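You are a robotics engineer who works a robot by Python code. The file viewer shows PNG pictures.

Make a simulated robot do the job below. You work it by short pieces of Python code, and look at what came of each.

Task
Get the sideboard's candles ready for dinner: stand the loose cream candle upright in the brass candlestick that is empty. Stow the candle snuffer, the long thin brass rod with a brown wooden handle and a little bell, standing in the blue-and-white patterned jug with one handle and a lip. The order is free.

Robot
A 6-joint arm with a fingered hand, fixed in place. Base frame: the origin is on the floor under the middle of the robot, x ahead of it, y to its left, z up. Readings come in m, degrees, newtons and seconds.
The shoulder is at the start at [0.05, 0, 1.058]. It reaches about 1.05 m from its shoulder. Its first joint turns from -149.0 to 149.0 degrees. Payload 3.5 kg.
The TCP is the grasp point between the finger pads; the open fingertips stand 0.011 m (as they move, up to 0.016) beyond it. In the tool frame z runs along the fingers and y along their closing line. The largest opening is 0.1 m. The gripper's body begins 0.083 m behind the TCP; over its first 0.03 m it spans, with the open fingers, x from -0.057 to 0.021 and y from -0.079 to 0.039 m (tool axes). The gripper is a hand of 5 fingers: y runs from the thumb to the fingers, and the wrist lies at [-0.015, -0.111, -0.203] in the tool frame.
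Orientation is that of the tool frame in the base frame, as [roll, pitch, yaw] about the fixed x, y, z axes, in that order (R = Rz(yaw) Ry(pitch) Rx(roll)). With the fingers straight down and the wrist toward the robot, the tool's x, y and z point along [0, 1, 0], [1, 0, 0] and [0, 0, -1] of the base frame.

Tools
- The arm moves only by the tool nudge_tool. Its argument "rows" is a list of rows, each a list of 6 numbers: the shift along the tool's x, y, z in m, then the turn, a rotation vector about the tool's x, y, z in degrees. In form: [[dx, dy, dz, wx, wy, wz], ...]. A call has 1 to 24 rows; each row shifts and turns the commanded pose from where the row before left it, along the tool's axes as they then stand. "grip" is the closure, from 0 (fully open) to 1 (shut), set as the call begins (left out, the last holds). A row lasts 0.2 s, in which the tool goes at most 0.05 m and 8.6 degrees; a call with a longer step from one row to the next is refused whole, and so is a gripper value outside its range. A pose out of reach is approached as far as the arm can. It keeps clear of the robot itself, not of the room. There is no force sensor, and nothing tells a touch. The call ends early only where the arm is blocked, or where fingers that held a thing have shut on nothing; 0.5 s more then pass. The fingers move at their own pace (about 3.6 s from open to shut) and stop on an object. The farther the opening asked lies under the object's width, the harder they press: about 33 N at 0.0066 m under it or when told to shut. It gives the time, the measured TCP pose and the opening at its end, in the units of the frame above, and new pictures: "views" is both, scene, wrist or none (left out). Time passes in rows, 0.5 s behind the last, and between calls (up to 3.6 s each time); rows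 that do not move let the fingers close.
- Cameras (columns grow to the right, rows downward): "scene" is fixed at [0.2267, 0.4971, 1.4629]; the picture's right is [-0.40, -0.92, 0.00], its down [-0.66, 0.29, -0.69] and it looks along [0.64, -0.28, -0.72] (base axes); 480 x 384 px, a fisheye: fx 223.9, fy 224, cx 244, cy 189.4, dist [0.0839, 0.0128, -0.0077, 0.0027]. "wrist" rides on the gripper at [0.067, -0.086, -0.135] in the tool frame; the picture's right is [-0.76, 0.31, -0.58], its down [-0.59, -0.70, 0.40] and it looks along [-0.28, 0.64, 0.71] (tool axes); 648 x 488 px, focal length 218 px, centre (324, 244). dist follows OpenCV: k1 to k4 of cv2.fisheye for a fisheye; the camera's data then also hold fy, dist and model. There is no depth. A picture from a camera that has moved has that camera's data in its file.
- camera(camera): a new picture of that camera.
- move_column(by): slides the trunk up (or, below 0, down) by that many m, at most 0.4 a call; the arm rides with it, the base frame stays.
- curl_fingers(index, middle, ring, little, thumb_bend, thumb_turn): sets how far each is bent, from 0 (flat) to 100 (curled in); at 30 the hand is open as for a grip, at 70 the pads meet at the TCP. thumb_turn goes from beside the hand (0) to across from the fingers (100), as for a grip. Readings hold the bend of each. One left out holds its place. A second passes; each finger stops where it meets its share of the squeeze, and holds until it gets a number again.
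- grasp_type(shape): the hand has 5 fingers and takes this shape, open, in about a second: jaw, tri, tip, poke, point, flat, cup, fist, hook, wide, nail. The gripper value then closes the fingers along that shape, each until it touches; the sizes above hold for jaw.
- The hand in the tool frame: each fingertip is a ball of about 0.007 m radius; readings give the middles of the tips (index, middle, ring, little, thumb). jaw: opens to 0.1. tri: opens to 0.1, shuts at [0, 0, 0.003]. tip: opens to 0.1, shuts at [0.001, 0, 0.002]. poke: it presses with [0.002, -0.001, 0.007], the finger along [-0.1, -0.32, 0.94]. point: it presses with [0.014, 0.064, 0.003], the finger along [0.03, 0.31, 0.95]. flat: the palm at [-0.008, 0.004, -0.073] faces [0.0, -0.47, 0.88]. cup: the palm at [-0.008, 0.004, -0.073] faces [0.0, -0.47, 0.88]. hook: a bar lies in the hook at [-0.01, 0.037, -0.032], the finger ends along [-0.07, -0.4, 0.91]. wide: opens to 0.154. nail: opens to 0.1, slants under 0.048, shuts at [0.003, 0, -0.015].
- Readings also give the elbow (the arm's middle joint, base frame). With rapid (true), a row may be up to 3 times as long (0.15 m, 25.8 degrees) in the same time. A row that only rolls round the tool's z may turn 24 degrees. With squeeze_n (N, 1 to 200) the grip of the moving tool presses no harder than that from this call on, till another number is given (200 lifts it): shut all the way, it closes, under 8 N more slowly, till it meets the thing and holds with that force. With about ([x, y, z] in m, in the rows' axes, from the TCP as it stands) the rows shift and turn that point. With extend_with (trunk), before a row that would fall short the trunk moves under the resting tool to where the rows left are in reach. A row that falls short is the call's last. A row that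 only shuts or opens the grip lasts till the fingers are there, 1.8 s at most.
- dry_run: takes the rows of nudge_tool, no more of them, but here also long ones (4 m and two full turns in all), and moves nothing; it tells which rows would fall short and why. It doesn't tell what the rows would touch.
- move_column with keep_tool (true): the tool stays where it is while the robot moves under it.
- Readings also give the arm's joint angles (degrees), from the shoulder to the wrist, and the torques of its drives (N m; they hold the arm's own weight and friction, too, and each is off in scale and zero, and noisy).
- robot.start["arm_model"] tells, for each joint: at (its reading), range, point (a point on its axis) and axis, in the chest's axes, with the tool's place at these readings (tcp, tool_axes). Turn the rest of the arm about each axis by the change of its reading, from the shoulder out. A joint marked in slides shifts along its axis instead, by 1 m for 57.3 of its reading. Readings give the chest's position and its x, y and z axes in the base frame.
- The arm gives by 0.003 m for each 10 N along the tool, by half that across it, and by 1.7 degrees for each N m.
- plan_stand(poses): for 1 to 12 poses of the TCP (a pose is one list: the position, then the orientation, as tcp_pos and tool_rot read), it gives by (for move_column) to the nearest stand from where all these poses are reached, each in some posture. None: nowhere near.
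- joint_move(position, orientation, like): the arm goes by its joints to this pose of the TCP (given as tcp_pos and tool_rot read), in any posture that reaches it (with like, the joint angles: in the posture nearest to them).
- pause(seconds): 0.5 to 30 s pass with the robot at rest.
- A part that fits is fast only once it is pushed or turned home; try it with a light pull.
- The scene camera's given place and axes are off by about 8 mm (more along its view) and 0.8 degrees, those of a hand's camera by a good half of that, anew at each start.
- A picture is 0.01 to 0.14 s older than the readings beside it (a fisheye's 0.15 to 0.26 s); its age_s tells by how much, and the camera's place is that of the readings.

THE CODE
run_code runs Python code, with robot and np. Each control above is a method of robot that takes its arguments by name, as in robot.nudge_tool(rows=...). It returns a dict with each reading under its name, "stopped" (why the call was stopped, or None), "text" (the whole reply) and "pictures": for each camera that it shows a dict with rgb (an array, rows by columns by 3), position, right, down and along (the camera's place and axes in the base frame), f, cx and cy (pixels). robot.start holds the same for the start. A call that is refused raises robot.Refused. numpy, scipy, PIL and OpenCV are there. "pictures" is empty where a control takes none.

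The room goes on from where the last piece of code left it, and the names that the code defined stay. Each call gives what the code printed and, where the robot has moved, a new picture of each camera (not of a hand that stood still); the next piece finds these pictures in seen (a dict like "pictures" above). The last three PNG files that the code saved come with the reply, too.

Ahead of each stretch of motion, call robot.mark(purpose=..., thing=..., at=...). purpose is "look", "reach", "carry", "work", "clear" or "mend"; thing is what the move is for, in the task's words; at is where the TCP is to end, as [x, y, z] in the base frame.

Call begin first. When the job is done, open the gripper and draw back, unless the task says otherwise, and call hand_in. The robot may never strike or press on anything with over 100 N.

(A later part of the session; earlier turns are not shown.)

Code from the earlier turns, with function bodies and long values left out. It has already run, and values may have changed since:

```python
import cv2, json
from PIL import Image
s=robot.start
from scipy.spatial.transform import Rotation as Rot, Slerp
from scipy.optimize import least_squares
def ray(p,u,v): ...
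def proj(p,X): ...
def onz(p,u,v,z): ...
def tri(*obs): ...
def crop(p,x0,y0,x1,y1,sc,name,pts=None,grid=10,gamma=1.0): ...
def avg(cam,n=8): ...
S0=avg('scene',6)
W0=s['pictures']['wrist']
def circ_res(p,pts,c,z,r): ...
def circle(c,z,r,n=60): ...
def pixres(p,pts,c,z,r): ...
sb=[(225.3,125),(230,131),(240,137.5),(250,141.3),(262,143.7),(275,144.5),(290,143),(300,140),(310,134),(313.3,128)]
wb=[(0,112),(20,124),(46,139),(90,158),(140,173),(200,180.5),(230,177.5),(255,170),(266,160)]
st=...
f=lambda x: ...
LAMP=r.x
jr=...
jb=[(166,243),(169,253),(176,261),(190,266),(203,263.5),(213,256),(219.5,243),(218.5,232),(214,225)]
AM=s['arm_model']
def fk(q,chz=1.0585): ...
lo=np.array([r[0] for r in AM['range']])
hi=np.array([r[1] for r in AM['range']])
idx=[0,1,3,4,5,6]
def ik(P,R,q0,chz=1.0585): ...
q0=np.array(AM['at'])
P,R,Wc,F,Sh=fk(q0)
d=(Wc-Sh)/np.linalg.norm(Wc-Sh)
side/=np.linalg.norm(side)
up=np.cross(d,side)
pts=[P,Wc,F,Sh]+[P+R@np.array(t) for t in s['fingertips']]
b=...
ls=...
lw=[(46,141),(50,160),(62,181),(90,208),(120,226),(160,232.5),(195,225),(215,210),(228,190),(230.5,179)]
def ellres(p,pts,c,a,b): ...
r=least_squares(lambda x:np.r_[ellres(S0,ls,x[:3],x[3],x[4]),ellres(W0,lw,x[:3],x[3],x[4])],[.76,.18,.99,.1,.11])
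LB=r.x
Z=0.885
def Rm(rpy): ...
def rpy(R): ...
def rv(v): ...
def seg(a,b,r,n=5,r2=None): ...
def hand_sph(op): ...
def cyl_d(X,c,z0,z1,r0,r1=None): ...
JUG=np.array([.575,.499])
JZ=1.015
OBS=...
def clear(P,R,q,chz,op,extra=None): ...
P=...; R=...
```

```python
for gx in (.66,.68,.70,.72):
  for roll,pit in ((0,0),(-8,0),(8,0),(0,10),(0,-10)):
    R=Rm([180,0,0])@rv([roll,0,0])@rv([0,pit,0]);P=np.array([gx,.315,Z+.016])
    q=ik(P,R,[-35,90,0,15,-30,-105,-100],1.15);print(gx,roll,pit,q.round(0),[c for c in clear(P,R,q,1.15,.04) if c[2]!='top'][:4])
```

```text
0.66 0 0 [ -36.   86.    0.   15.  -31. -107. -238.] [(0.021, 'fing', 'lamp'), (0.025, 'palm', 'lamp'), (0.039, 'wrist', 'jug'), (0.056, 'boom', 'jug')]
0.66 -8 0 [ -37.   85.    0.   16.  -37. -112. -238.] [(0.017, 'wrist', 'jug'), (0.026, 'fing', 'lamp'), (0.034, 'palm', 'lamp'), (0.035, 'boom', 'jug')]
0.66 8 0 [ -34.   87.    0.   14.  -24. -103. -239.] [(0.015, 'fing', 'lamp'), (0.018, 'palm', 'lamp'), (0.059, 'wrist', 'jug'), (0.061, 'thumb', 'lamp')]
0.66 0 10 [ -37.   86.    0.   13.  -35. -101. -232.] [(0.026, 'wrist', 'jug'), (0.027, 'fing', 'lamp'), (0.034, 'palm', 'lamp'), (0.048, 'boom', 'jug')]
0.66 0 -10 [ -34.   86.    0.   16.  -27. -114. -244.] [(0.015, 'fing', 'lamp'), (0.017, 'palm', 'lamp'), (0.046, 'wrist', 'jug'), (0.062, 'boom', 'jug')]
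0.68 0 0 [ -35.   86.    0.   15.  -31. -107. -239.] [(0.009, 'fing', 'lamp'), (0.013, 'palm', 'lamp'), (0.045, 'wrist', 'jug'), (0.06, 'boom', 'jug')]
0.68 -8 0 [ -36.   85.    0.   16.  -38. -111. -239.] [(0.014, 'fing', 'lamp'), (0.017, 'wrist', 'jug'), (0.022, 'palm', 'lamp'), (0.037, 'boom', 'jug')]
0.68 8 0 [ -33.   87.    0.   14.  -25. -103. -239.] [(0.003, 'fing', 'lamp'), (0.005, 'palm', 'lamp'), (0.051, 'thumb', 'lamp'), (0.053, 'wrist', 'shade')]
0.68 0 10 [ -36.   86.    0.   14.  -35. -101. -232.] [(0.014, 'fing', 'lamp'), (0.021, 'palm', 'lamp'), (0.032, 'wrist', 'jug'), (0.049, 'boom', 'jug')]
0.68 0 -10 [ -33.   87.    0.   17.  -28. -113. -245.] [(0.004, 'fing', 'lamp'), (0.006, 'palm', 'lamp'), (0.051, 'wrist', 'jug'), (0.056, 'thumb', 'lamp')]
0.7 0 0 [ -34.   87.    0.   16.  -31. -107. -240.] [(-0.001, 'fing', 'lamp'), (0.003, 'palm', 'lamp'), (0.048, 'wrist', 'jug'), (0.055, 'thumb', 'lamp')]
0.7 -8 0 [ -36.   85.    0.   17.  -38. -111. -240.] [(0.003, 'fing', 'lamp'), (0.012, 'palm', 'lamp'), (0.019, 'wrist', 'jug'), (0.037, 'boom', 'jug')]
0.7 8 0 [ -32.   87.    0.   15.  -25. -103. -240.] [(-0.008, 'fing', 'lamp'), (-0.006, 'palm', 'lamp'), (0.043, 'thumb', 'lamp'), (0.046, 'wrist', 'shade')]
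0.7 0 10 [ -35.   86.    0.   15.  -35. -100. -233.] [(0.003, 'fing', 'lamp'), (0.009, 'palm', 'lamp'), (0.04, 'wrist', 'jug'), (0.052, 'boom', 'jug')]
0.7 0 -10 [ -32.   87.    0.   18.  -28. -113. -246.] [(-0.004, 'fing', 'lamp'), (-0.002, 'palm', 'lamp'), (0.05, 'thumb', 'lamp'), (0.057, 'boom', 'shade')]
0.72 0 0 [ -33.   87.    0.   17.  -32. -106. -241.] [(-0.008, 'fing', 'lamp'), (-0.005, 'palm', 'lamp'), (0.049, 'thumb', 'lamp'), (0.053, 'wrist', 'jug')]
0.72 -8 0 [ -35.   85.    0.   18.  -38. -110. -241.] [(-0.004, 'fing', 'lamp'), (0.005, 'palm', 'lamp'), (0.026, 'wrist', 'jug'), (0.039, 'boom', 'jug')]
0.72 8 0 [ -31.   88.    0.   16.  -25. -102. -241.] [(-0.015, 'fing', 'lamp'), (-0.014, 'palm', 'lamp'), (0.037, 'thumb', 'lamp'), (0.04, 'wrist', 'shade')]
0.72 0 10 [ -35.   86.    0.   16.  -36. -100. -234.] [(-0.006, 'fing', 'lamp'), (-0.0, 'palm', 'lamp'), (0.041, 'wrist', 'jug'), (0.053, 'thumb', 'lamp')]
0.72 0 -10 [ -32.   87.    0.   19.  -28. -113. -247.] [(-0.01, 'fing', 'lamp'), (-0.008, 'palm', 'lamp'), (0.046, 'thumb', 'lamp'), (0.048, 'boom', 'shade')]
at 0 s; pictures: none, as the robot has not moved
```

```python
from scipy.interpolate import CubicSpline, PchipInterpolator
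from scipy.spatial.transform import RotationSpline
last=s
def cur(): return np.array(last['tcp_pos']),Rm(last['tool_rot'])
def path(wps,v=0.03,w=6.0,start=None,ease=True):
    P0,R0=start or cur()
    Ps=np.array([P0]+[np.array(a,float) for a,b in wps]);Rs=Rot.from_matrix([R0]+[b for a,b in wps])
    dt=[max(np.linalg.norm(Ps[i+1]-Ps[i])/v,np.degrees((Rs[i].inv()*Rs[i+1]).magnitude())/w,1e-3) for i in range(len(wps))]
    t=np.r_[0,np.cumsum(dt)]
    if len(wps)==1: fp=lambda u:Ps[0]+(Ps[1]-Ps[0])*u/t[-1];fr=Slerp(t,Rs)
    else: fp=PchipInterpolator(t,Ps);fr=RotationSpline(t,Rs)
    n=int(np.ceil(t[-1]));wt=np.ones(n)
    if ease and n>=3: wt=np.r_[.5,np.ones(n-1),.5]
    u=np.minimum(np.cumsum(wt)/wt.sum()*t[-1],t[-1])
    return [(P0,R0)]+[(fp(x),fr(x).as_matrix()) for x in u]
def rows_of(ps): return [np.r_[a[1].T@(b[0]-a[0]),np.degrees(Rot.from_matrix(a[1].T@b[1]).as_rotvec())].round(5).tolist() for a,b in zip(ps[:-1],ps[1:])]
def check(ps,op,q=None,chz=None,extra=None,skip=(),every=1):
    q=np.array(last['joint angles'] if q is None else q,float);chz=chz or last['chest position'][2]
    for i,(P,R) in enumerate(ps):
        q=ik(P,R,q,chz)
        if i%every==0 or i==len(ps)-1:
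            print(i,P.round(3),q[idx].round(1),'LIM' if ((q<lo-1e-6)|(q>hi+1e-6)).any() else '',[c for c in clear(P,R,q,chz,op,extra) if c[1:] not in skip][:3])
    return q
def show(r):
    global last
    last=r
    print({k:r[k] for k in ('stopped','t','tcp_pos','tool_rot','opening','bend','joint angles','joint torques','chest position')})
def go(ps,**kw):
    rows=rows_of(ps)
    for i in range(0,len(rows),24):
        k=dict(kw)
        if i+24<len(rows): k.pop('views',None)
        r=robot.nudge_tool(rows=rows[i:i+24],**k);show(r)
        if r['stopped']: break
    return r
def Y(a): return Rm([180,0,a])
P,R=cur()
ps=path([((.55,.04,1.26),Y(80)),((.53,.19,1.21),Y(68)),((.55,.33,1.11),Y(58))],start=(P+[0,0,.08],R),v=.035)
q=check(ps,.08,chz=1.1385)
ps2=path([((.61,.345,1.0),Y(22)),((.66,.325,.945),Y(0))],start=ps[-1])
q=check(ps2,.045,q=q,chz=1.1385)
CR=np.array([W0['right'],W0['down'],W0['along']])@R; CP=R.T@(W0['position']-P);print(CR,CP)
def vcam(P,R): return dict(position=P+R@CP,right=R@CR[0],down=R@CR[1],along=R@CR[2],f=218.3,cx=324.,cy=244.)
for pp in (ps[-1],ps2[-1]): print(proj(vcam(*pp),np.array([[.958,.489,1.02],[.958,.489,.885],[.6,.315,.9],[.87,.315,.9],[.575,.5,1.015],[.525,.082,.885]])))
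```

```text
0 [ 0.615 -0.069  1.284] [ 10.4 127.    5.6   6.2 -90.5  -8.3]  [(0.135, 'fing', 'shade'), (0.149, 'palm', 'shade'), (0.184, 'thumb', 'shade')]
1 [ 0.604 -0.056  1.282] [  8.7 127.7   4.9   4.5 -90.9  -5.9]  [(0.128, 'fing', 'shade'), (0.143, 'palm', 'shade'), (0.179, 'thumb', 'shade')]
2 [ 0.584 -0.029  1.277] [  4.9 128.8   3.6   0.6 -91.8  -0.8]  [(0.115, 'fing', 'shade'), (0.132, 'palm', 'shade'), (0.171, 'thumb', 'shade')]
3 [ 0.566 -0.001  1.27 ] [  0.4 129.6   2.5  -3.6 -92.8   4.6]  [(0.104, 'fing', 'shade'), (0.122, 'palm', 'shade'), (0.164, 'thumb', 'shade')]
4 [0.553 0.028 1.263] [ -4.5 129.8   1.8  -8.  -93.5  10.3]  [(0.092, 'fing', 'shade'), (0.112, 'palm', 'shade'), (0.156, 'thumb', 'shade')]
5 [0.546 0.057 1.255] [ -9.7 129.3   1.4 -12.6 -94.1  16.3]  [(0.079, 'fing', 'shade'), (0.1, 'palm', 'shade'), (0.146, 'thumb', 'shade')]
6 [0.54  0.089 1.247] [-15.  128.4   1.2 -17.1 -94.8  22.5]  [(0.067, 'fing', 'shade'), (0.091, 'palm', 'shade'), (0.139, 'thumb', 'shade')]
7 [0.535 0.121 1.237] [-20.3 127.    1.1 -21.3 -95.5  28.9]  [(0.058, 'fing', 'shade'), (0.084, 'palm', 'shade'), (0.134, 'thumb', 'shade')]
8 [0.532 0.152 1.226] [-25.2 125.2   1.3 -25.  -96.2  35.1]  [(0.052, 'fing', 'shade'), (0.079, 'palm', 'shade'), (0.133, 'thumb', 'shade')]
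9 [0.53  0.183 1.213] [-29.5 123.    1.6 -28.1 -96.8  41. ]  [(0.05, 'fing', 'shade'), (0.077, 'palm', 'shade'), (0.133, 'thumb', 'shade')]
10 [0.53  0.211 1.199] [-33.1 120.6   2.1 -30.4 -97.   46.4]  [(0.049, 'fing', 'shade'), (0.077, 'palm', 'shade'), (0.134, 'thumb', 'shade')]
11 [0.532 0.239 1.183] [-36.1 118.    2.7 -32.3 -97.   51.6]  [(0.05, 'fing', 'shade'), (0.079, 'palm', 'shade'), (0.136, 'thumb', 'shade')]
12 [0.535 0.266 1.164] [-38.7 115.1   3.3 -33.7 -96.8  56.5]  [(0.053, 'fing', 'shade'), (0.082, 'palm', 'shade'), (0.139, 'thumb', 'shade')]
13 [0.54  0.292 1.144] [-40.9 112.2   4.1 -34.7 -96.4  61.2]  [(0.057, 'fing', 'shade'), (0.085, 'palm', 'shade'), (0.135, 'fing', 'lamp')]
14 [0.546 0.318 1.122] [-42.7 109.1   4.9 -35.5 -95.9  65.7]  [(0.061, 'fing', 'shade'), (0.09, 'palm', 'shade'), (0.129, 'fing', 'lamp')]
15 [0.55 0.33 1.11] [-43.4 107.6   5.4 -35.8 -95.6  68. ]  [(0.063, 'fing', 'shade'), (0.091, 'palm', 'shade'), (0.119, 'thumb', 'jug')]
0 [0.55 0.33 1.11] [-43.4 107.6   5.4 -35.8 -95.6  68. ]  [(0.073, 'fing', 'shade'), (0.091, 'palm', 'shade'), (0.121, 'thumb', 'jug')]
1 [0.554 0.333 1.1  ] [-43.6 106.4   5.8 -36.4 -96.3  71.1]  [(0.071, 'fing', 'shade'), (0.089, 'palm', 'shade'), (0.11, 'thumb', 'jug')]
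2 [0.562 0.338 1.081] [-43.7 104.1   6.7 -37.2 -97.9  77.1]  [(0.07, 'fing', 'shade'), (0.083, 'palm', 'shade'), (0.09, 'thumb', 'jug')]
3 [0.571 0.342 1.063] [-43.6 102.    7.6 -37.6 -99.6  82.8]  [(0.07, 'fing', 'shade'), (0.073, 'thumb', 'jug'), (0.075, 'palm', 'shade')]
4 [0.581 0.344 1.045] [ -43.1  100.     8.5  -37.6 -101.2   88.3]  [(0.06, 'thumb', 'jug'), (0.069, 'fing', 'shade'), (0.069, 'palm', 'shade')]
5 [0.591 0.345 1.028] [ -42.6   98.2    9.4  -37.4 -103.    93.6]  [(0.051, 'thumb', 'jug'), (0.067, 'palm', 'shade'), (0.068, 'fing', 'shade')]
6 [0.602 0.345 1.011] [ -41.8   96.5   10.4  -36.8 -104.7   98.7]  [(0.044, 'thumb', 'jug'), (0.067, 'palm', 'shade'), (0.07, 'fing', 'shade')]
7 [0.613 0.345 0.995] [ -41.    95.    11.4  -35.9 -106.4  103.8]  [(0.038, 'thumb', 'jug'), (0.068, 'fing', 'lamp'), (0.071, 'palm', 'shade')]
8 [0.626 0.342 0.98 ] [ -39.9   93.6   12.4  -34.8 -108.   108.6]  [(0.04, 'thumb', 'jug'), (0.056, 'fing', 'lamp'), (0.07, 'palm', 'jug')]
9 [0.639 0.336 0.966] [ -38.6   92.4   13.4  -33.6 -109.4  113.3]  [(0.043, 'fing', 'lamp'), (0.05, 'thumb', 'jug'), (0.061, 'wrist', 'jug')]
10 [0.653 0.329 0.952] [ -37.1   91.2   14.3  -32.2 -110.8  117.8]  [(0.029, 'fing', 'lamp'), (0.045, 'palm', 'lamp'), (0.054, 'fing', 'top')]
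11 [0.66  0.325 0.945] [ -36.3   90.7   14.8  -31.4 -111.5  120. ]  [(0.023, 'fing', 'lamp'), (0.037, 'palm', 'lamp'), (0.047, 'fing', 'top')]
[[-0.7568  0.3068 -0.5772]
 [-0.5888 -0.7034  0.3982]
 [-0.2839  0.6412  0.713 ]] [ 0.0673 -0.0859 -0.1341]
[[152.4514  11.0839]
 [151.2015  96.8144]
 [251.0216 289.6154]
 [249.8052 161.0225]
 [ 37.362  282.4682]
 [358.3281 326.8813]]
[[ 1015.6481   414.5344]
 [-2647.1702   209.4659]
 [  345.6878   320.3569]
 [   56.8459   126.302 ]
 [  673.4837  1464.6535]
 [  400.202    225.2446]]
at 0 s; pictures: none, as the robot has not moved
```

```python
robot.mark(purpose="reach",thing="loose cream candle",at=[0.68,0.317,0.90])
show(robot.move_column(by=0.08))
ps=path([((.55,.04,1.26),Y(81)),((.53,.19,1.21),Y(71)),((.55,.33,1.10),Y(60))],v=.04)
n=len(ps);k=int(n*0.62)
r=go(ps[:k+1],grip=0.55,views='both');W1=r['pictures']['wrist'];S1=r['pictures']['scene'];r1=r
r=go(ps[k:],views='both');W2=r['pictures']['wrist'];S2=r['pictures']['scene'];r2=r
print(r['fingertips'])
crop(W1,0,0,648,488,2,'a.png',grid=0);crop(W2,0,0,648,488,2,'b.png',grid=0)
```

```text
{'stopped': None, 't': 1.6, 'tcp_pos': [0.6147, -0.0682, 1.2822], 'tool_rot': [180.0, 0.0, 90.0], 'opening': 0.0997, 'bend': [30.0, 30.0, 30.0, 30.0, 30.0, 98.0], 'joint angles': [10.5, 126.8, 0.0, 5.6, 6.3, -90.3, -8.4], 'joint torques': [-0.32, 14.25, -0.5, 16.92, 0.05, 0.79, -0.15], 'chest position': [-0.0014, 0.0005, 1.141]}
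{'stopped': None, 't': 4.3, 'tcp_pos': [0.5335, 0.1953, 1.2107], 'tool_rot': [179.8, 0.0, 70.9], 'opening': 0.0486, 'bend': [49.0, 52.0, 52.0, 52.0, 51.0, 100.0], 'joint angles': [-30.0, 122.3, 0.0, 1.7, -27.3, -95.3, 39.9], 'joint torques': [0.11, 13.17, -0.05, 14.68, -0.6, 0.64, -0.15], 'chest position': [-0.0008, 0.001, 1.1405]}
{'stopped': None, 't': 5.8, 'tcp_pos': [0.5505, 0.3292, 1.0996], 'tool_rot': [-179.9, 0.2, 60.1], 'opening': 0.0443, 'bend': [52.0, 52.0, 52.0, 53.0, 53.0, 100.0], 'joint angles': [-42.9, 106.6, 0.0, 5.0, -35.0, -93.5, 66.3], 'joint torques': [0.15, 16.7, -0.15, 8.17, -0.76, 0.4, -0.21], 'chest position': [-0.0008, 0.0014, 1.1405]}
[[0.0058, 0.0293, 0.0042], [-0.011, 0.03, 0.0045], [-0.028, 0.03, 0.0], [-0.043, 0.0309, -0.0126], [0.0001, -0.0302, 0.0023]]
at 6 s; pictures: scene, wrist, a.png, b.png
```

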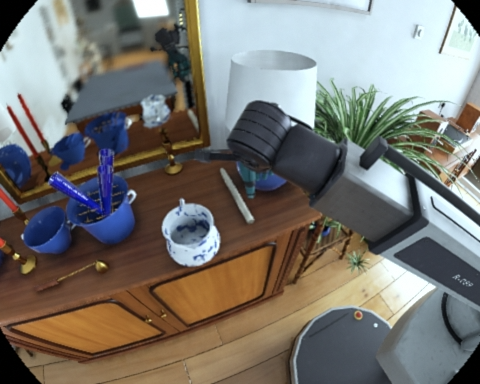

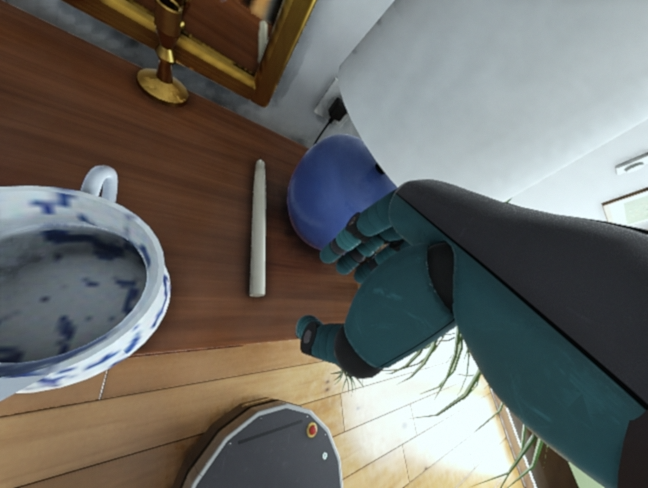

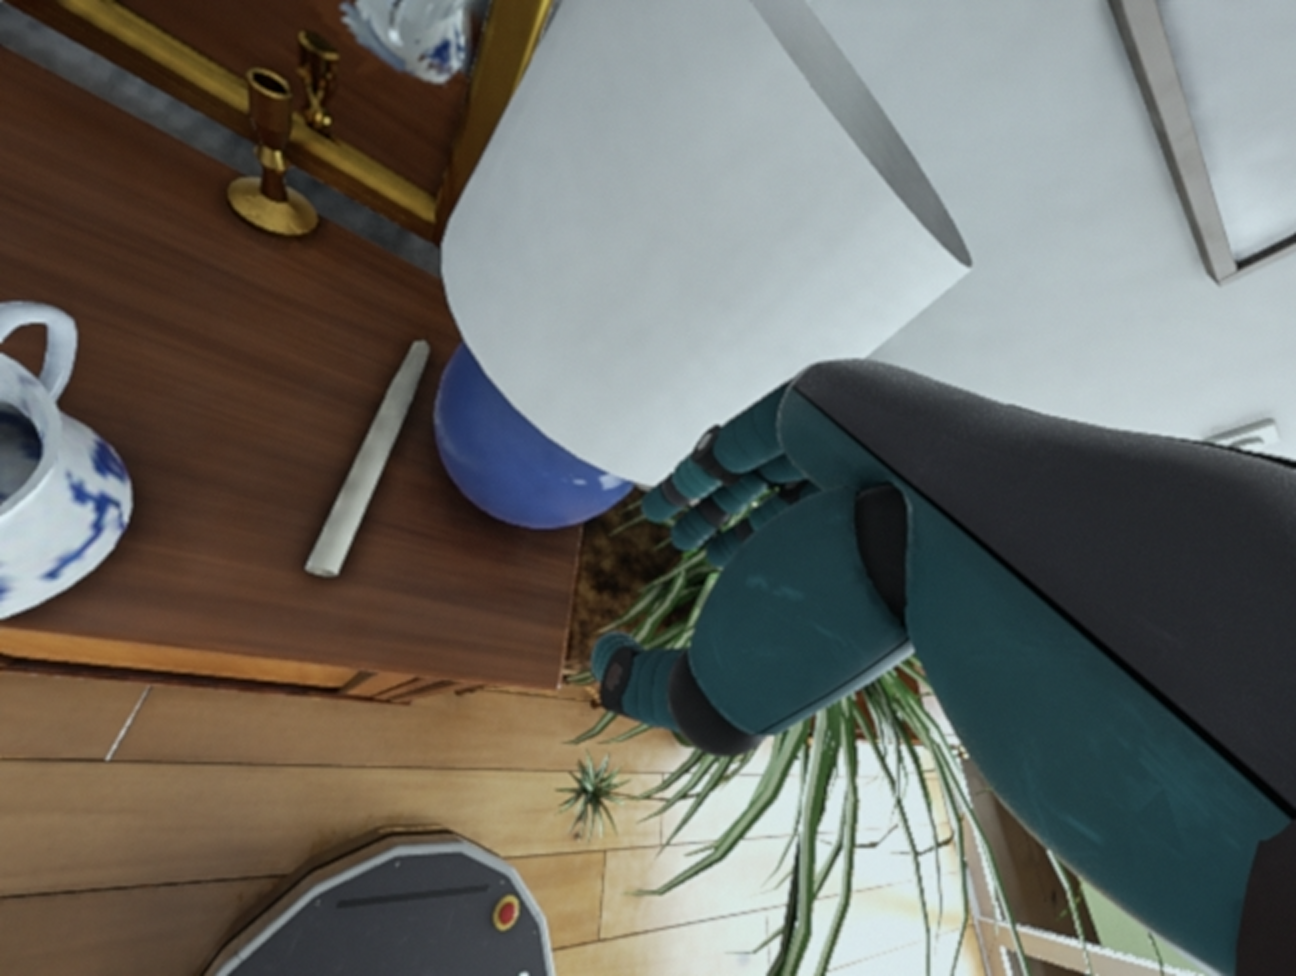

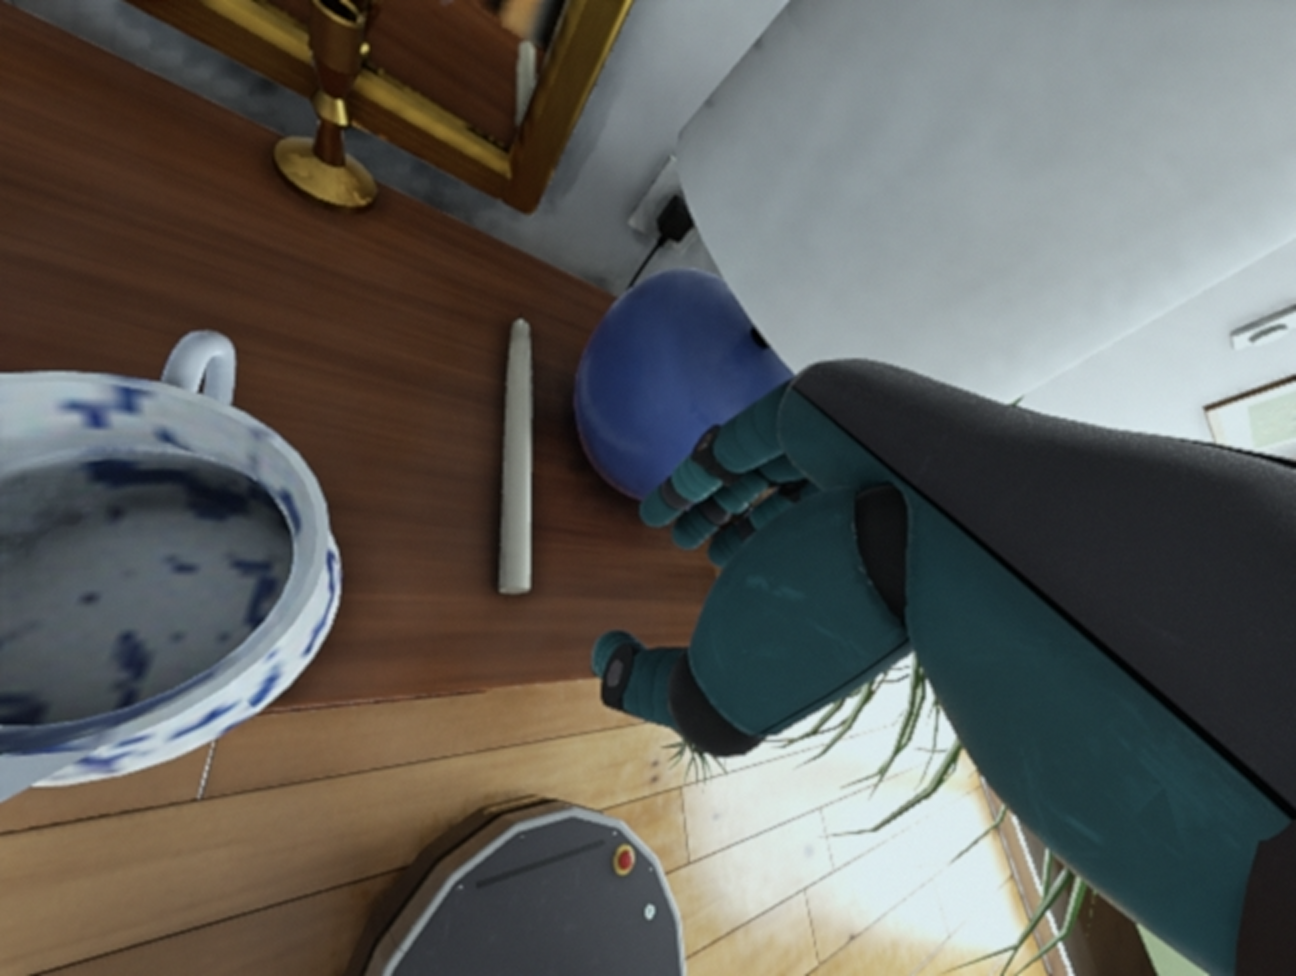

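```python
def multi(items,name,cols=3):
    ims=[]
    for it in items:
        p,u,v,h=it[:4];pts=it[4] if len(it)>4 else None
        H,Wd=p['rgb'].shape[:2];x0=int(np.clip(u-h,0,Wd-2*h));y0=int(np.clip(v-h,0,H-2*h))
        crop(p,x0,y0,x0+2*h,y0+2*h,480/(2*h),'/tmp/t.bmp',pts=pts,grid=5 if h<=20 else 10,gamma=.7);ims.append(cv2.resize(np.array(Image.open('/tmp/t.bmp')),(480,480)))
    while len(ims)%cols: ims.append(ims[0]*0)
    Image.fromarray(np.vstack([np.hstack(ims[i:i+cols]) for i in range(0,len(ims),cols)])).save(name)
W2b=avg('wrist',4);print(W2['position'],W2b['position'],W2['along'],W2b['along']);W2=W2b
multi([(W1,135,42,15),(W1,136,102,30),(W1,161,283,15),(W2,170,10,20),(W2,162,86,30),(W2,257,293,15),(W1,210,173,15),(W2,260,163,15),(W1,280,342,15)],'a.png')
multi([(W1,253,456,15),(W2,312,430,15),(S0,358,315,15),(W2,265,100,15),(S0,208,143,15),(W2,325,455,15),(W1,53,378,15),(W2,100,398,15),(S0,220,343,15)],'b.png')
```

```text
[0.5103 0.4291 1.2325] [0.5103 0.4291 1.2325] [ 0.4128 -0.5668 -0.713 ] [ 0.4128 -0.5668 -0.713 ]
at 6 s; pictures: a.png, b.png
```

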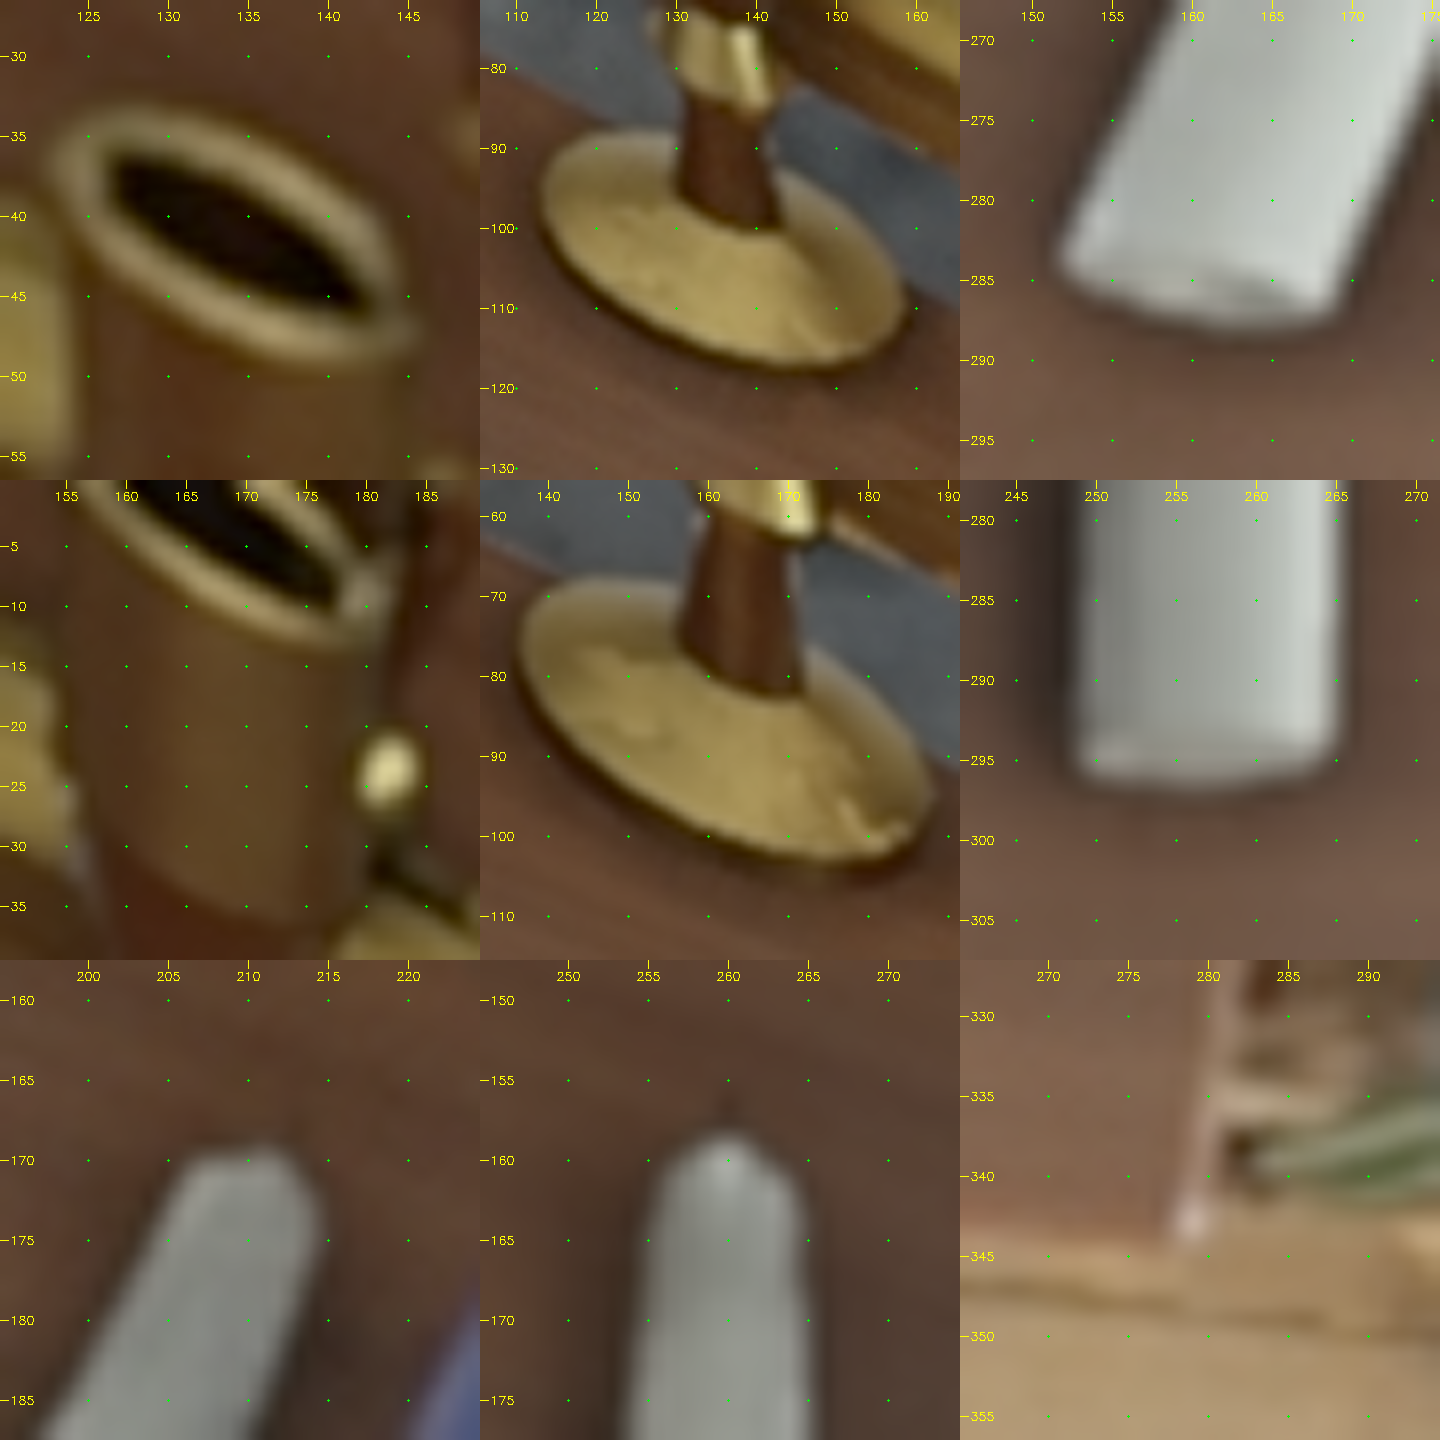

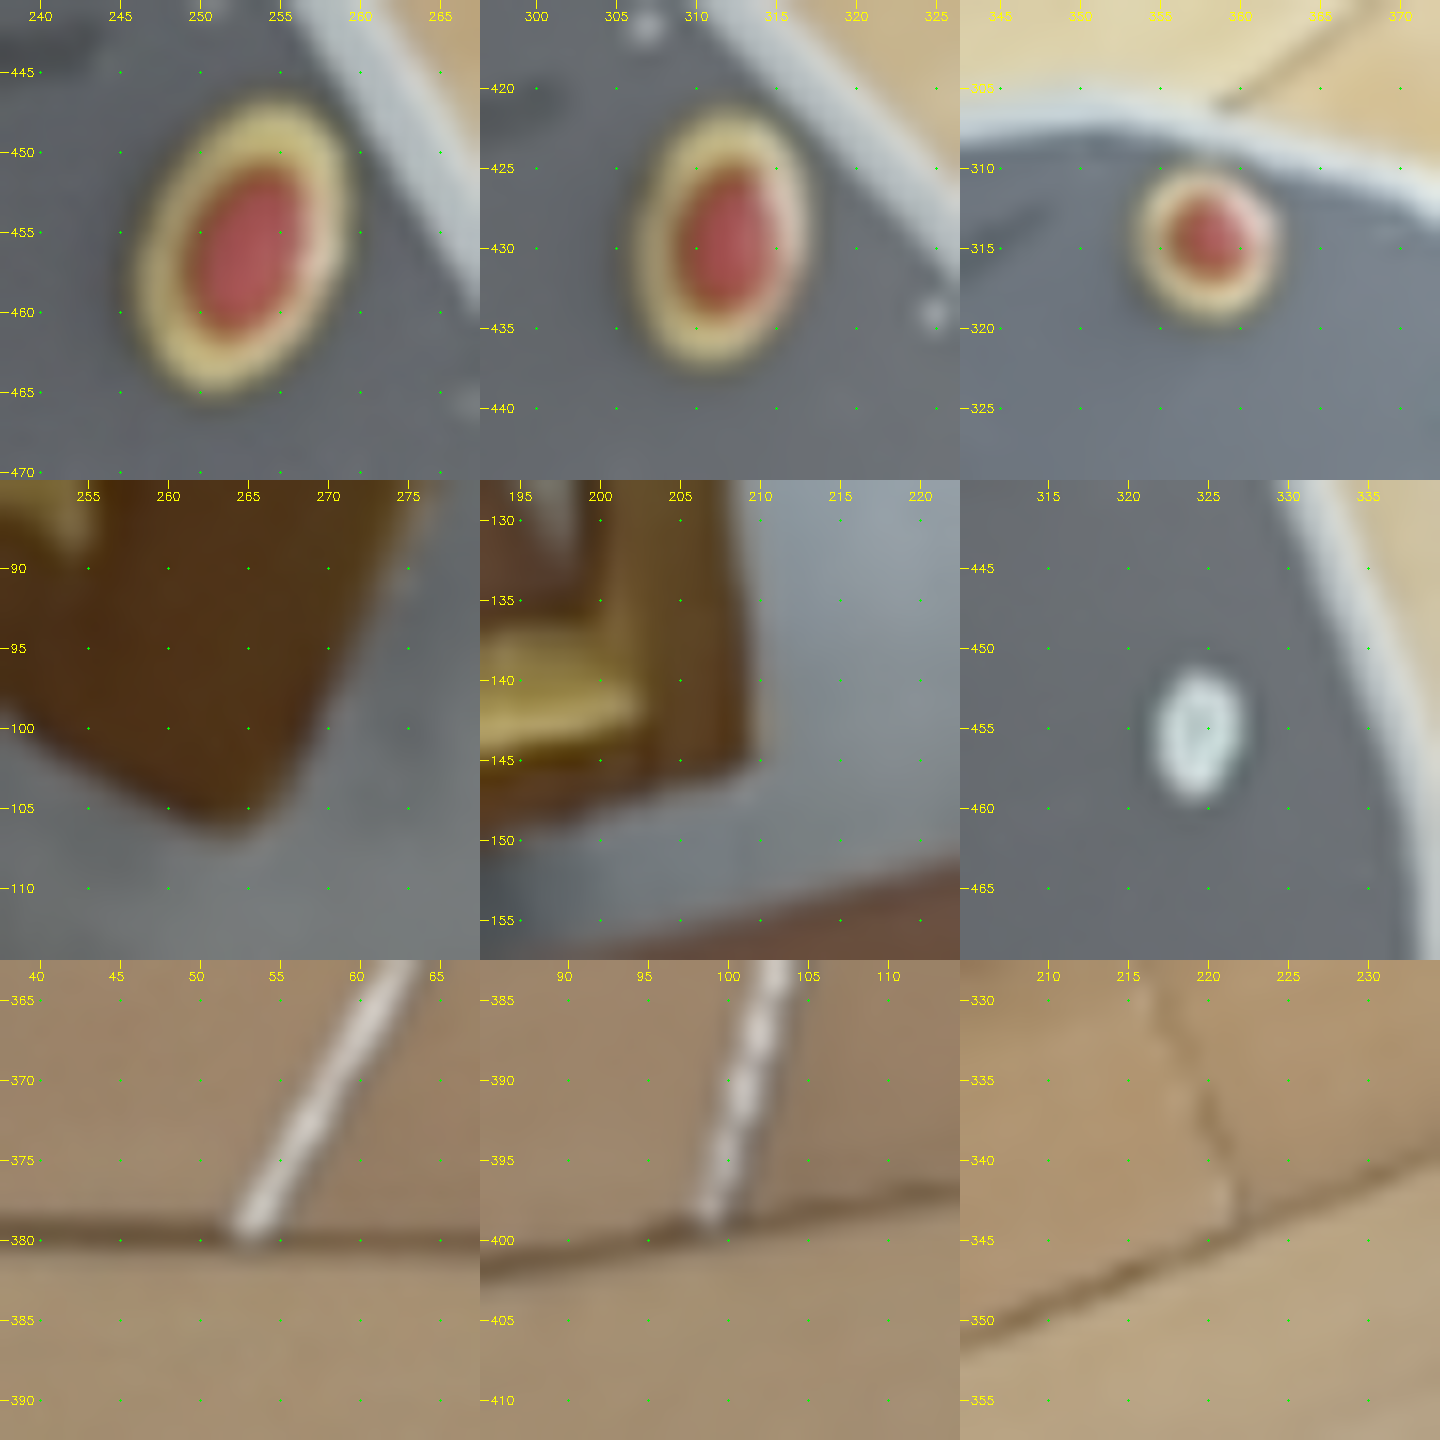

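```python
def adj(p,x):
    q=dict(p);A=np.array([p['right'],p['down'],p['along']]).T
    q['position']=np.array(p['position'])+A@x[:3];B=A@rv(x[3:6]);q['right'],q['down'],q['along']=B.T;return q
V=dict(S=S0,W0=W0,W1=W1,W2=W2)
PT=dict(sock=[('W1',134,41.3),('W2',168.7,3.3),('S',166.2,141.3)],
 foot=[('W1',136,102.3),('W2',162.5,85),('S',173,167.8)],
 cb=[('W1',160.5,285.3),('W2',257,294.8),('S',250.2,220.5)],
 ct=[('W1',209.7,172.3),('W2',260,161.7),('S',221.3,169)],
 cor=[('W1',279,343.5),('W0',84.5,343.5),('S',321,215)],
 estop=[('W1',253,456.2),('W2',312,430),('S',358,314.4)],
 mir=[('W2',264.5,108),('S',209.8,145.5)],
 fl=[('W1',52.8,379.7),('W2',98.7,399.5),('S',222.2,344.4)],
 led=[('W2',324.4,455.3),('S',375.3,324.6)])
def tipw(r,i): return np.array(r['tcp_pos'])+Rm(r['tool_rot'])@np.array(r['fingertips'][i])
KN=[]
multi([(W2,325,255,20,proj(W2,[tipw(r2,i) for i in range(5)])),(W2,308,330,20,proj(W2,[tipw(r2,i) for i in range(5)])),(S2,252,190,20,proj(S2,[tipw(r2,i) for i in range(5)])),
(W0,345,235,20,proj(W0,[tipw(s,i) for i in range(5)])),(W0,290,378,20,proj(W0,[tipw(s,i) for i in range(5)])),(S1,*proj(S1,tipw(r1,4))[0],20,proj(S1,[tipw(r1,i) for i in range(5)]))],'a.png')
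def bundle():
    global XS,XW,PX,VA
    names=list(PT);wv=[k for k in V if k[0]=='W'];X0=[tri(*[(V[c],u,v) for c,u,v in PT[n]])[0] for n in names]
    def cams(x):
        o={k:adj(V[k],x[:6]) for k in V if k[0]=='S'}
        for i,k in enumerate(wv): o[k]=adj(adj(V[k],x[6:12]),x[12+6*i:18+6*i])
        return o
    m=12+6*len(wv)
    def f(x):
        C=cams(x);e=[x[:6]/[.005,.005,.008,.6,.6,.6],x[6:12]/[.003,.003,.004,.35,.35,.35],x[12:m]/np.tile([.0005]*3+[.1]*3,len(wv))]
        for i,n in enumerate(names):
            X=x[m+3*i:m+3*i+3]
            for c,u,v in PT[n]: e.append((proj(C[c],X)[0]-[u,v])/.5)
            if n.startswith('fl'): e.append([X[2]/.002])
        for c,X,u,v,sg in KN: e.append((proj(C[c],X)[0]-[u,v])/sg)
        return np.concatenate(e)
    r=least_squares(f,np.r_[np.zeros(m),np.ravel(X0)],x_scale='jac',loss='soft_l1',f_scale=2);x=r.x;XS,XW=x[:6],x[6:12];VA=cams(x)
    PX={n:x[m+3*i:m+3*i+3] for i,n in enumerate(names)};sd=np.sqrt(np.diag(np.linalg.inv(r.jac.T@r.jac)))
    print('XS',XS,'XW',XW,'cost',r.cost)
    for i,n in enumerate(names): print(n,PX[n],sd[m+3*i:m+3*i+3],[(c,(proj(VA[c],PX[n])[0]-[u,v]).round(1).tolist()) for c,u,v in PT[n]])
    for c,X,u,v,sg in KN: print(c,(proj(VA[c],X)[0]-[u,v]).round(1))
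bundle()
```

```text
XS [ 0.0035  0.001  -0.0057  0.3073  0.1698  0.0463] XW [-0.0007 -0.0009  0.001  -0.2787 -0.0145 -0.0878] cost 4.622395148784856
sock [0.9474 0.4831 1.0278] [0.0052 0.0027 0.0046] [('W1', [0.1, 0.1]), ('W2', [0.0, -0.2]), ('S', [0.1, 0.4])]
foot [0.9502 0.4852 0.9038] [0.0058 0.0029 0.0056] [('W1', [-0.1, -0.0]), ('W2', [0.1, 0.2]), ('S', [-0.4, -0.4])]
cb [0.5888 0.3103 0.9043] [0.0033 0.0029 0.0041] [('W1', [-0.2, -0.2]), ('W2', [0.2, -0.2]), ('S', [0.3, 0.5])]
ct [0.8515 0.3116 0.9108] [0.0046 0.0027 0.0052] [('W1', [0.0, -0.1]), ('W2', [-0.0, 0.2]), ('S', [-0.1, -0.1])]
cor [0.524  0.0792 0.8891] [0.0035 0.0032 0.0043] [('W1', [-0.2, 0.2]), ('W0', [0.1, -0.0]), ('S', [0.0, -0.4])]
estop [ 0.1922 -0.1602  0.2653] [0.0075 0.0084 0.0138] [('W1', [-0.1, 0.1]), ('W2', [0.0, -0.1]), ('S', [0.0, 0.0])]
mir [0.9962 0.3098 0.9278] [0.0474 0.0118 0.0307] [('W2', [-0.1, -0.0]), ('S', [0.2, -0.0])]
fl [0.4147 0.5483 0.0001] [0.0069 0.0062 0.002 ] [('W1', [0.2, 0.1]), ('W2', [-0.2, 0.0]), ('S', [-0.0, -0.1])]
led [ 0.0925 -0.2178  0.2547] [0.0088 0.0113 0.0167] [('W2', [0.1, -0.0]), ('S', [-0.1, 0.1])]
at 6 s; pictures: a.png
```

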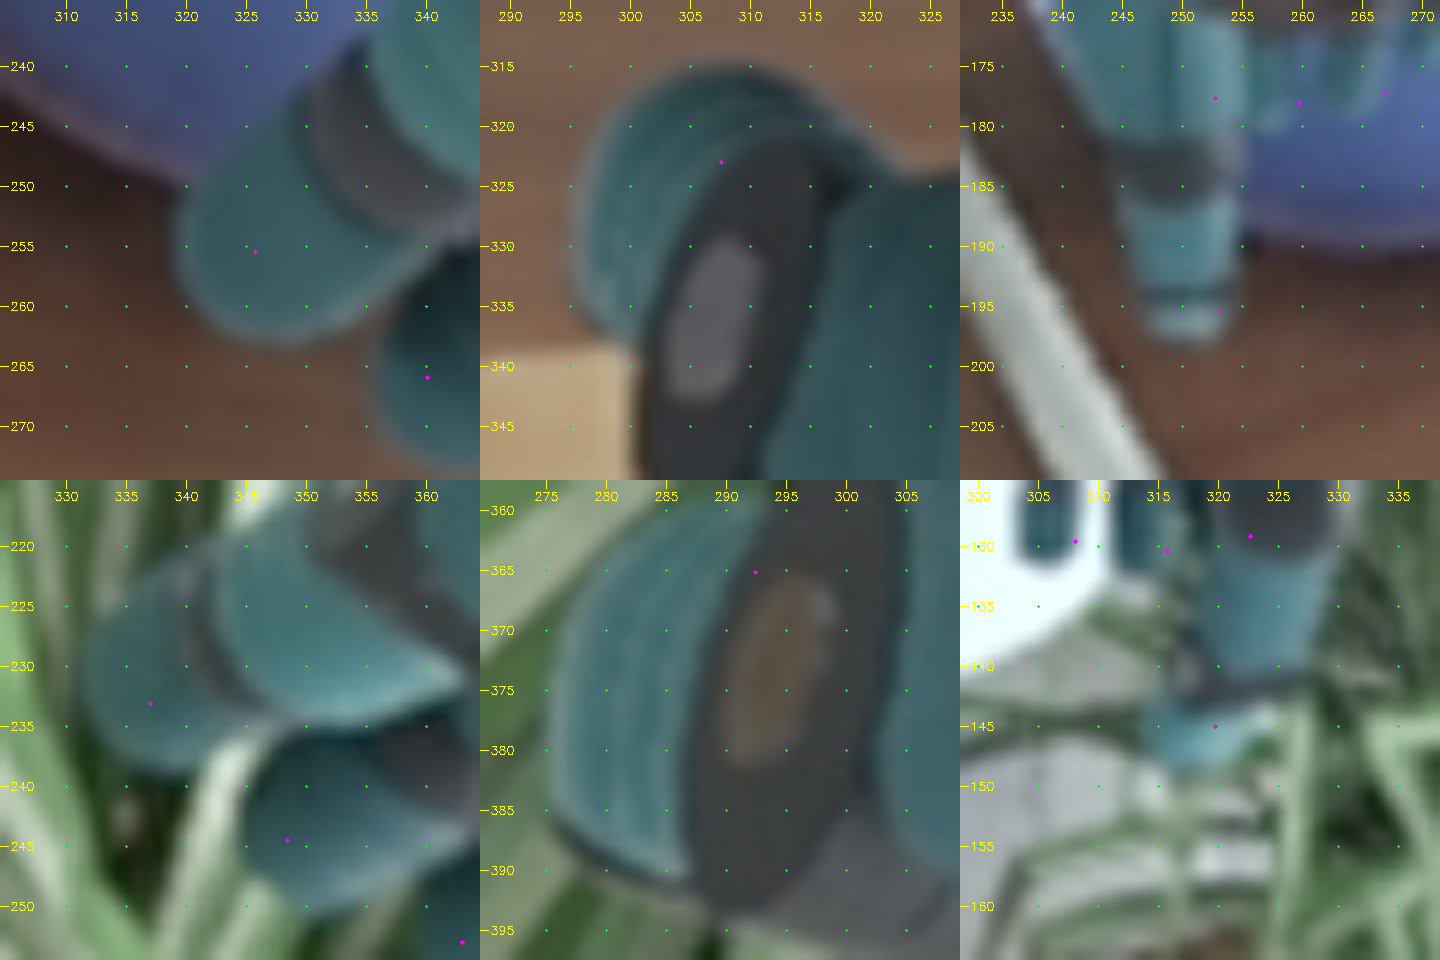

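```python
KN=[('W2',tipw(r2,0),328,254.3,1.0),('W0',tipw(s,0),339,231.3,1.0),('S',tipw(r2,4),250.3,194.7,.7),('S',tipw(r2,1),257,177.5,.7),('S',tipw(r1,4),317,145,.7),('S',tipw(r1,0),305.7,129,.7),('S',tipw(r1,1),313.3,130,.7),('S',tipw(s,4),379,118.3,.7)]
bundle()
A=VA
w1s=[(221,127),(224,150),(240,184),(270,216),(300,235),(320,242)]
f=lambda x: np.r_[circ_res(A['S'],sb,x[:2],x[2],x[3]),circ_res(A['W0'],wb,x[:2],x[2],x[3]),circ_res(A['W1'],w1s,x[:2],x[2],x[3]),0.4*np.array(circ_res(A['S'],st,x[:2],x[4],x[5]))]
r=least_squares(f,LAMP); print(r.x,np.abs(r.fun).max()); LAMP=r.x
l1=[(231,172),(220,190),(217,210),(223,235),(245,257),(275,264),(300,257),(315,245)];l2=[(357,138),(340,134),(315,144),(295,170),(287,200),(295,228),(318,248)]
r=least_squares(lambda x:np.concatenate([ellres(A[c],pp,x[:3],x[3],x[4]) for c,pp in(('S',ls),('W0',lw),('W1',l1),('W2',l2))]),LB);print(r.x,np.abs(r.fun).max());LB=r.x
j2=[(5,186.5),(50,187),(90,194),(125,208),(150,229),(163,257),(161,285),(150,312),(125,338),(85,359)]
r=least_squares(lambda x:np.r_[circ_res(A['S'],jr,x[:2],x[2],x[3]),circ_res(A['W2'],j2,x[:2],x[2],x[3])],[.58,.5,1.02,.06]);print('jug',r.x,np.abs(r.fun).max());JUG=r.x[:2];JZ=r.x[2]
# candle width
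def linedist(p,u,v,a,b):
    o,d=ray(p,u,v);n=np.cross(d,b-a);n/=np.linalg.norm(n);return (o-a)@n
for c,u,v in (('W2',248.7,290),('W2',265.3,290),('W1',155,276),('W1',173,276),('W2',254,175),('W2',265.2,175),('W0',0,158.5),('W0',0,182)): print(c,linedist(A[c],u,v,PX['cb'],PX['ct']))
print(onz(A['W1'],126.3,36.5,PX['sock'][2])-onz(A['W1'],142,46,PX['sock'][2]),onz(A['W1'],122.5,35,PX['sock'][2])-onz(A['W1'],145.5,48,PX['sock'][2]))
```

```text
XS [ 0.0044  0.0027 -0.0011  0.1889  0.1581 -0.0357] XW [-0.0016  0.0002  0.0043 -0.3679 -0.0901 -0.1949] cost 6.592580810473033
sock [0.9464 0.4823 1.0236] [0.0047 0.002  0.0035] [('W1', [0.0, 0.1]), ('W2', [-0.0, -0.1]), ('S', [0.1, 0.2])]
foot [0.949  0.4844 0.8996] [0.0053 0.0022 0.0047] [('W1', [-0.1, 0.0]), ('W2', [0.1, 0.2]), ('S', [-0.5, -0.6])]
cb [0.5883 0.3094 0.9009] [0.0018 0.0019 0.003 ] [('W1', [-0.2, -0.2]), ('W2', [0.1, -0.1]), ('S', [0.4, 0.4])]
ct [0.8509 0.311  0.9066] [0.0039 0.0019 0.0042] [('W1', [0.0, -0.1]), ('W2', [-0.1, 0.2]), ('S', [-0.1, -0.3])]
cor [0.5239 0.0781 0.8847] [0.002  0.002  0.0026] [('W1', [-0.3, 0.2]), ('W0', [0.1, -0.0]), ('S', [0.2, -0.4])]
estop [ 0.1915 -0.1596  0.2657] [0.0054 0.0075 0.0131] [('W1', [-0.1, 0.0]), ('W2', [0.1, -0.1]), ('S', [0.1, 0.0])]
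mir [0.9832 0.3122 0.931 ] [0.0462 0.0115 0.0301] [('W2', [-0.1, -0.0]), ('S', [0.2, -0.0])]
fl [0.4118 0.5471 0.0001] [0.0052 0.0047 0.002 ] [('W1', [0.2, 0.1]), ('W2', [-0.2, 0.0]), ('S', [-0.1, -0.0])]
led [ 0.0928 -0.2161  0.2565] [0.0066 0.0104 0.0158] [('W2', [0.1, -0.0]), ('S', [-0.1, 0.1])]
W2 [ 0.1 -0.1]
W0 [ 0.2 -0. ]
S [0.2 0.3]
S [0.3 0.3]
S [-0.1 -0.4]
S [-0.2  0.3]
S [-0.2  0.2]
S [-0.3  0.1]
[0.7589 0.1733 1.1315 0.1359 1.3187 0.1121] 0.0013466030508059114
[0.7586 0.1735 0.9831 0.1069 0.1138] 0.004116988420215767
jug [0.573  0.4943 1.0103 0.0669] 0.005566323811130577
W2 -0.012407269082887185
W2 0.011995485947009629
W1 -0.012023703462467467
W1 0.011608871593351375
W2 -0.010345656011267808
W2 0.010371656467378828
W0 -0.009281805432919652
W0 0.013191083557737236
[-0.0008  0.0214  0.    ] [-0.0034  0.0304  0.    ]
at 6 s; pictures: none, as the robot has not moved
```

```python
Z=0.888;STK=PX['sock'][:2].copy()
ps=path([((.61,.335,1.0),Y(22)),((.662,.316,.935),Y(0.3))],v=.035,w=7)
q=check(ps,.042,every=2)
check([(np.array([.675,.311,.9005]),Y(.3))],.042,q=q)
print(robot.dry_run(rows=rows_of(ps))['text'])
r=go(ps,grip=0.58,views='both');r3=r;W3=avg('wrist',4);S3=r['pictures']['scene']
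crop(W3,0,0,648,488,2,'a.png',grid=0,pts=proj(adj(W3,XW),np.linspace(PX['cb'],PX['ct'],10)))
```

```text
0 [0.55  0.329 1.1  ] [-43.2 106.6   5.1 -35.2 -93.6  66.6]  [(0.071, 'fing', 'shade'), (0.088, 'palm', 'shade'), (0.115, 'thumb', 'jug')]
2 [0.562 0.333 1.075] [-43.2 103.5   6.3 -36.9 -96.8  76.3]  [(0.07, 'fing', 'shade'), (0.079, 'palm', 'shade'), (0.091, 'thumb', 'jug')]
4 [0.583 0.335 1.041] [ -42.4   99.5    8.3  -37.6 -101.    88.6]  [(0.064, 'fing', 'shade'), (0.064, 'palm', 'shade'), (0.065, 'thumb', 'jug')]
6 [0.607 0.335 1.004] [ -40.8   95.8   10.5  -36.5 -105.   100.5]  [(0.049, 'thumb', 'jug'), (0.064, 'palm', 'shade'), (0.068, 'fing', 'shade')]
8 [0.636 0.328 0.966] [ -38.3   92.3   12.8  -34.  -108.3  111.7]  [(0.041, 'fing', 'lamp'), (0.054, 'thumb', 'jug'), (0.059, 'palm', 'lamp')]
10 [0.662 0.316 0.935] [ -35.6   89.8   14.6  -31.5 -110.2  119.6]  [(0.018, 'fing', 'lamp'), (0.029, 'palm', 'lamp'), (0.034, 'fing', 'top')]
0 [0.675 0.311 0.9  ] [ -34.7   87.1   15.   -31.3 -107.4  120.3]  [(-0.001, 'fing', 'top'), (0.0, 'thumb', 'top'), (0.012, 'fing', 'lamp')]
every row is in reach
fingertips at the last pose, as now bent (base frame): [[0.668, 0.287, 0.933], [0.651, 0.286, 0.933], [0.634, 0.286, 0.937], [0.619, 0.285, 0.949], [0.662, 0.346, 0.934]]
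{'stopped': None, 't': 8.9, 'tcp_pos': [0.6617, 0.3174, 0.9368], 'tool_rot': [179.9, -0.1, 0.0], 'opening': 0.0431, 'bend': [53.0, 53.0, 53.0, 54.0, 53.0, 100.0], 'joint angles': [-35.5, 90.0, 0.0, 14.6, -31.6, -110.3, 119.6], 'joint torques': [-0.57, 20.51, 0.04, 0.69, -0.8, -0.4, -0.18], 'chest position': [-0.0004, 0.0015, 1.1405]}
at 9 s; pictures: scene, wrist, a.png
```

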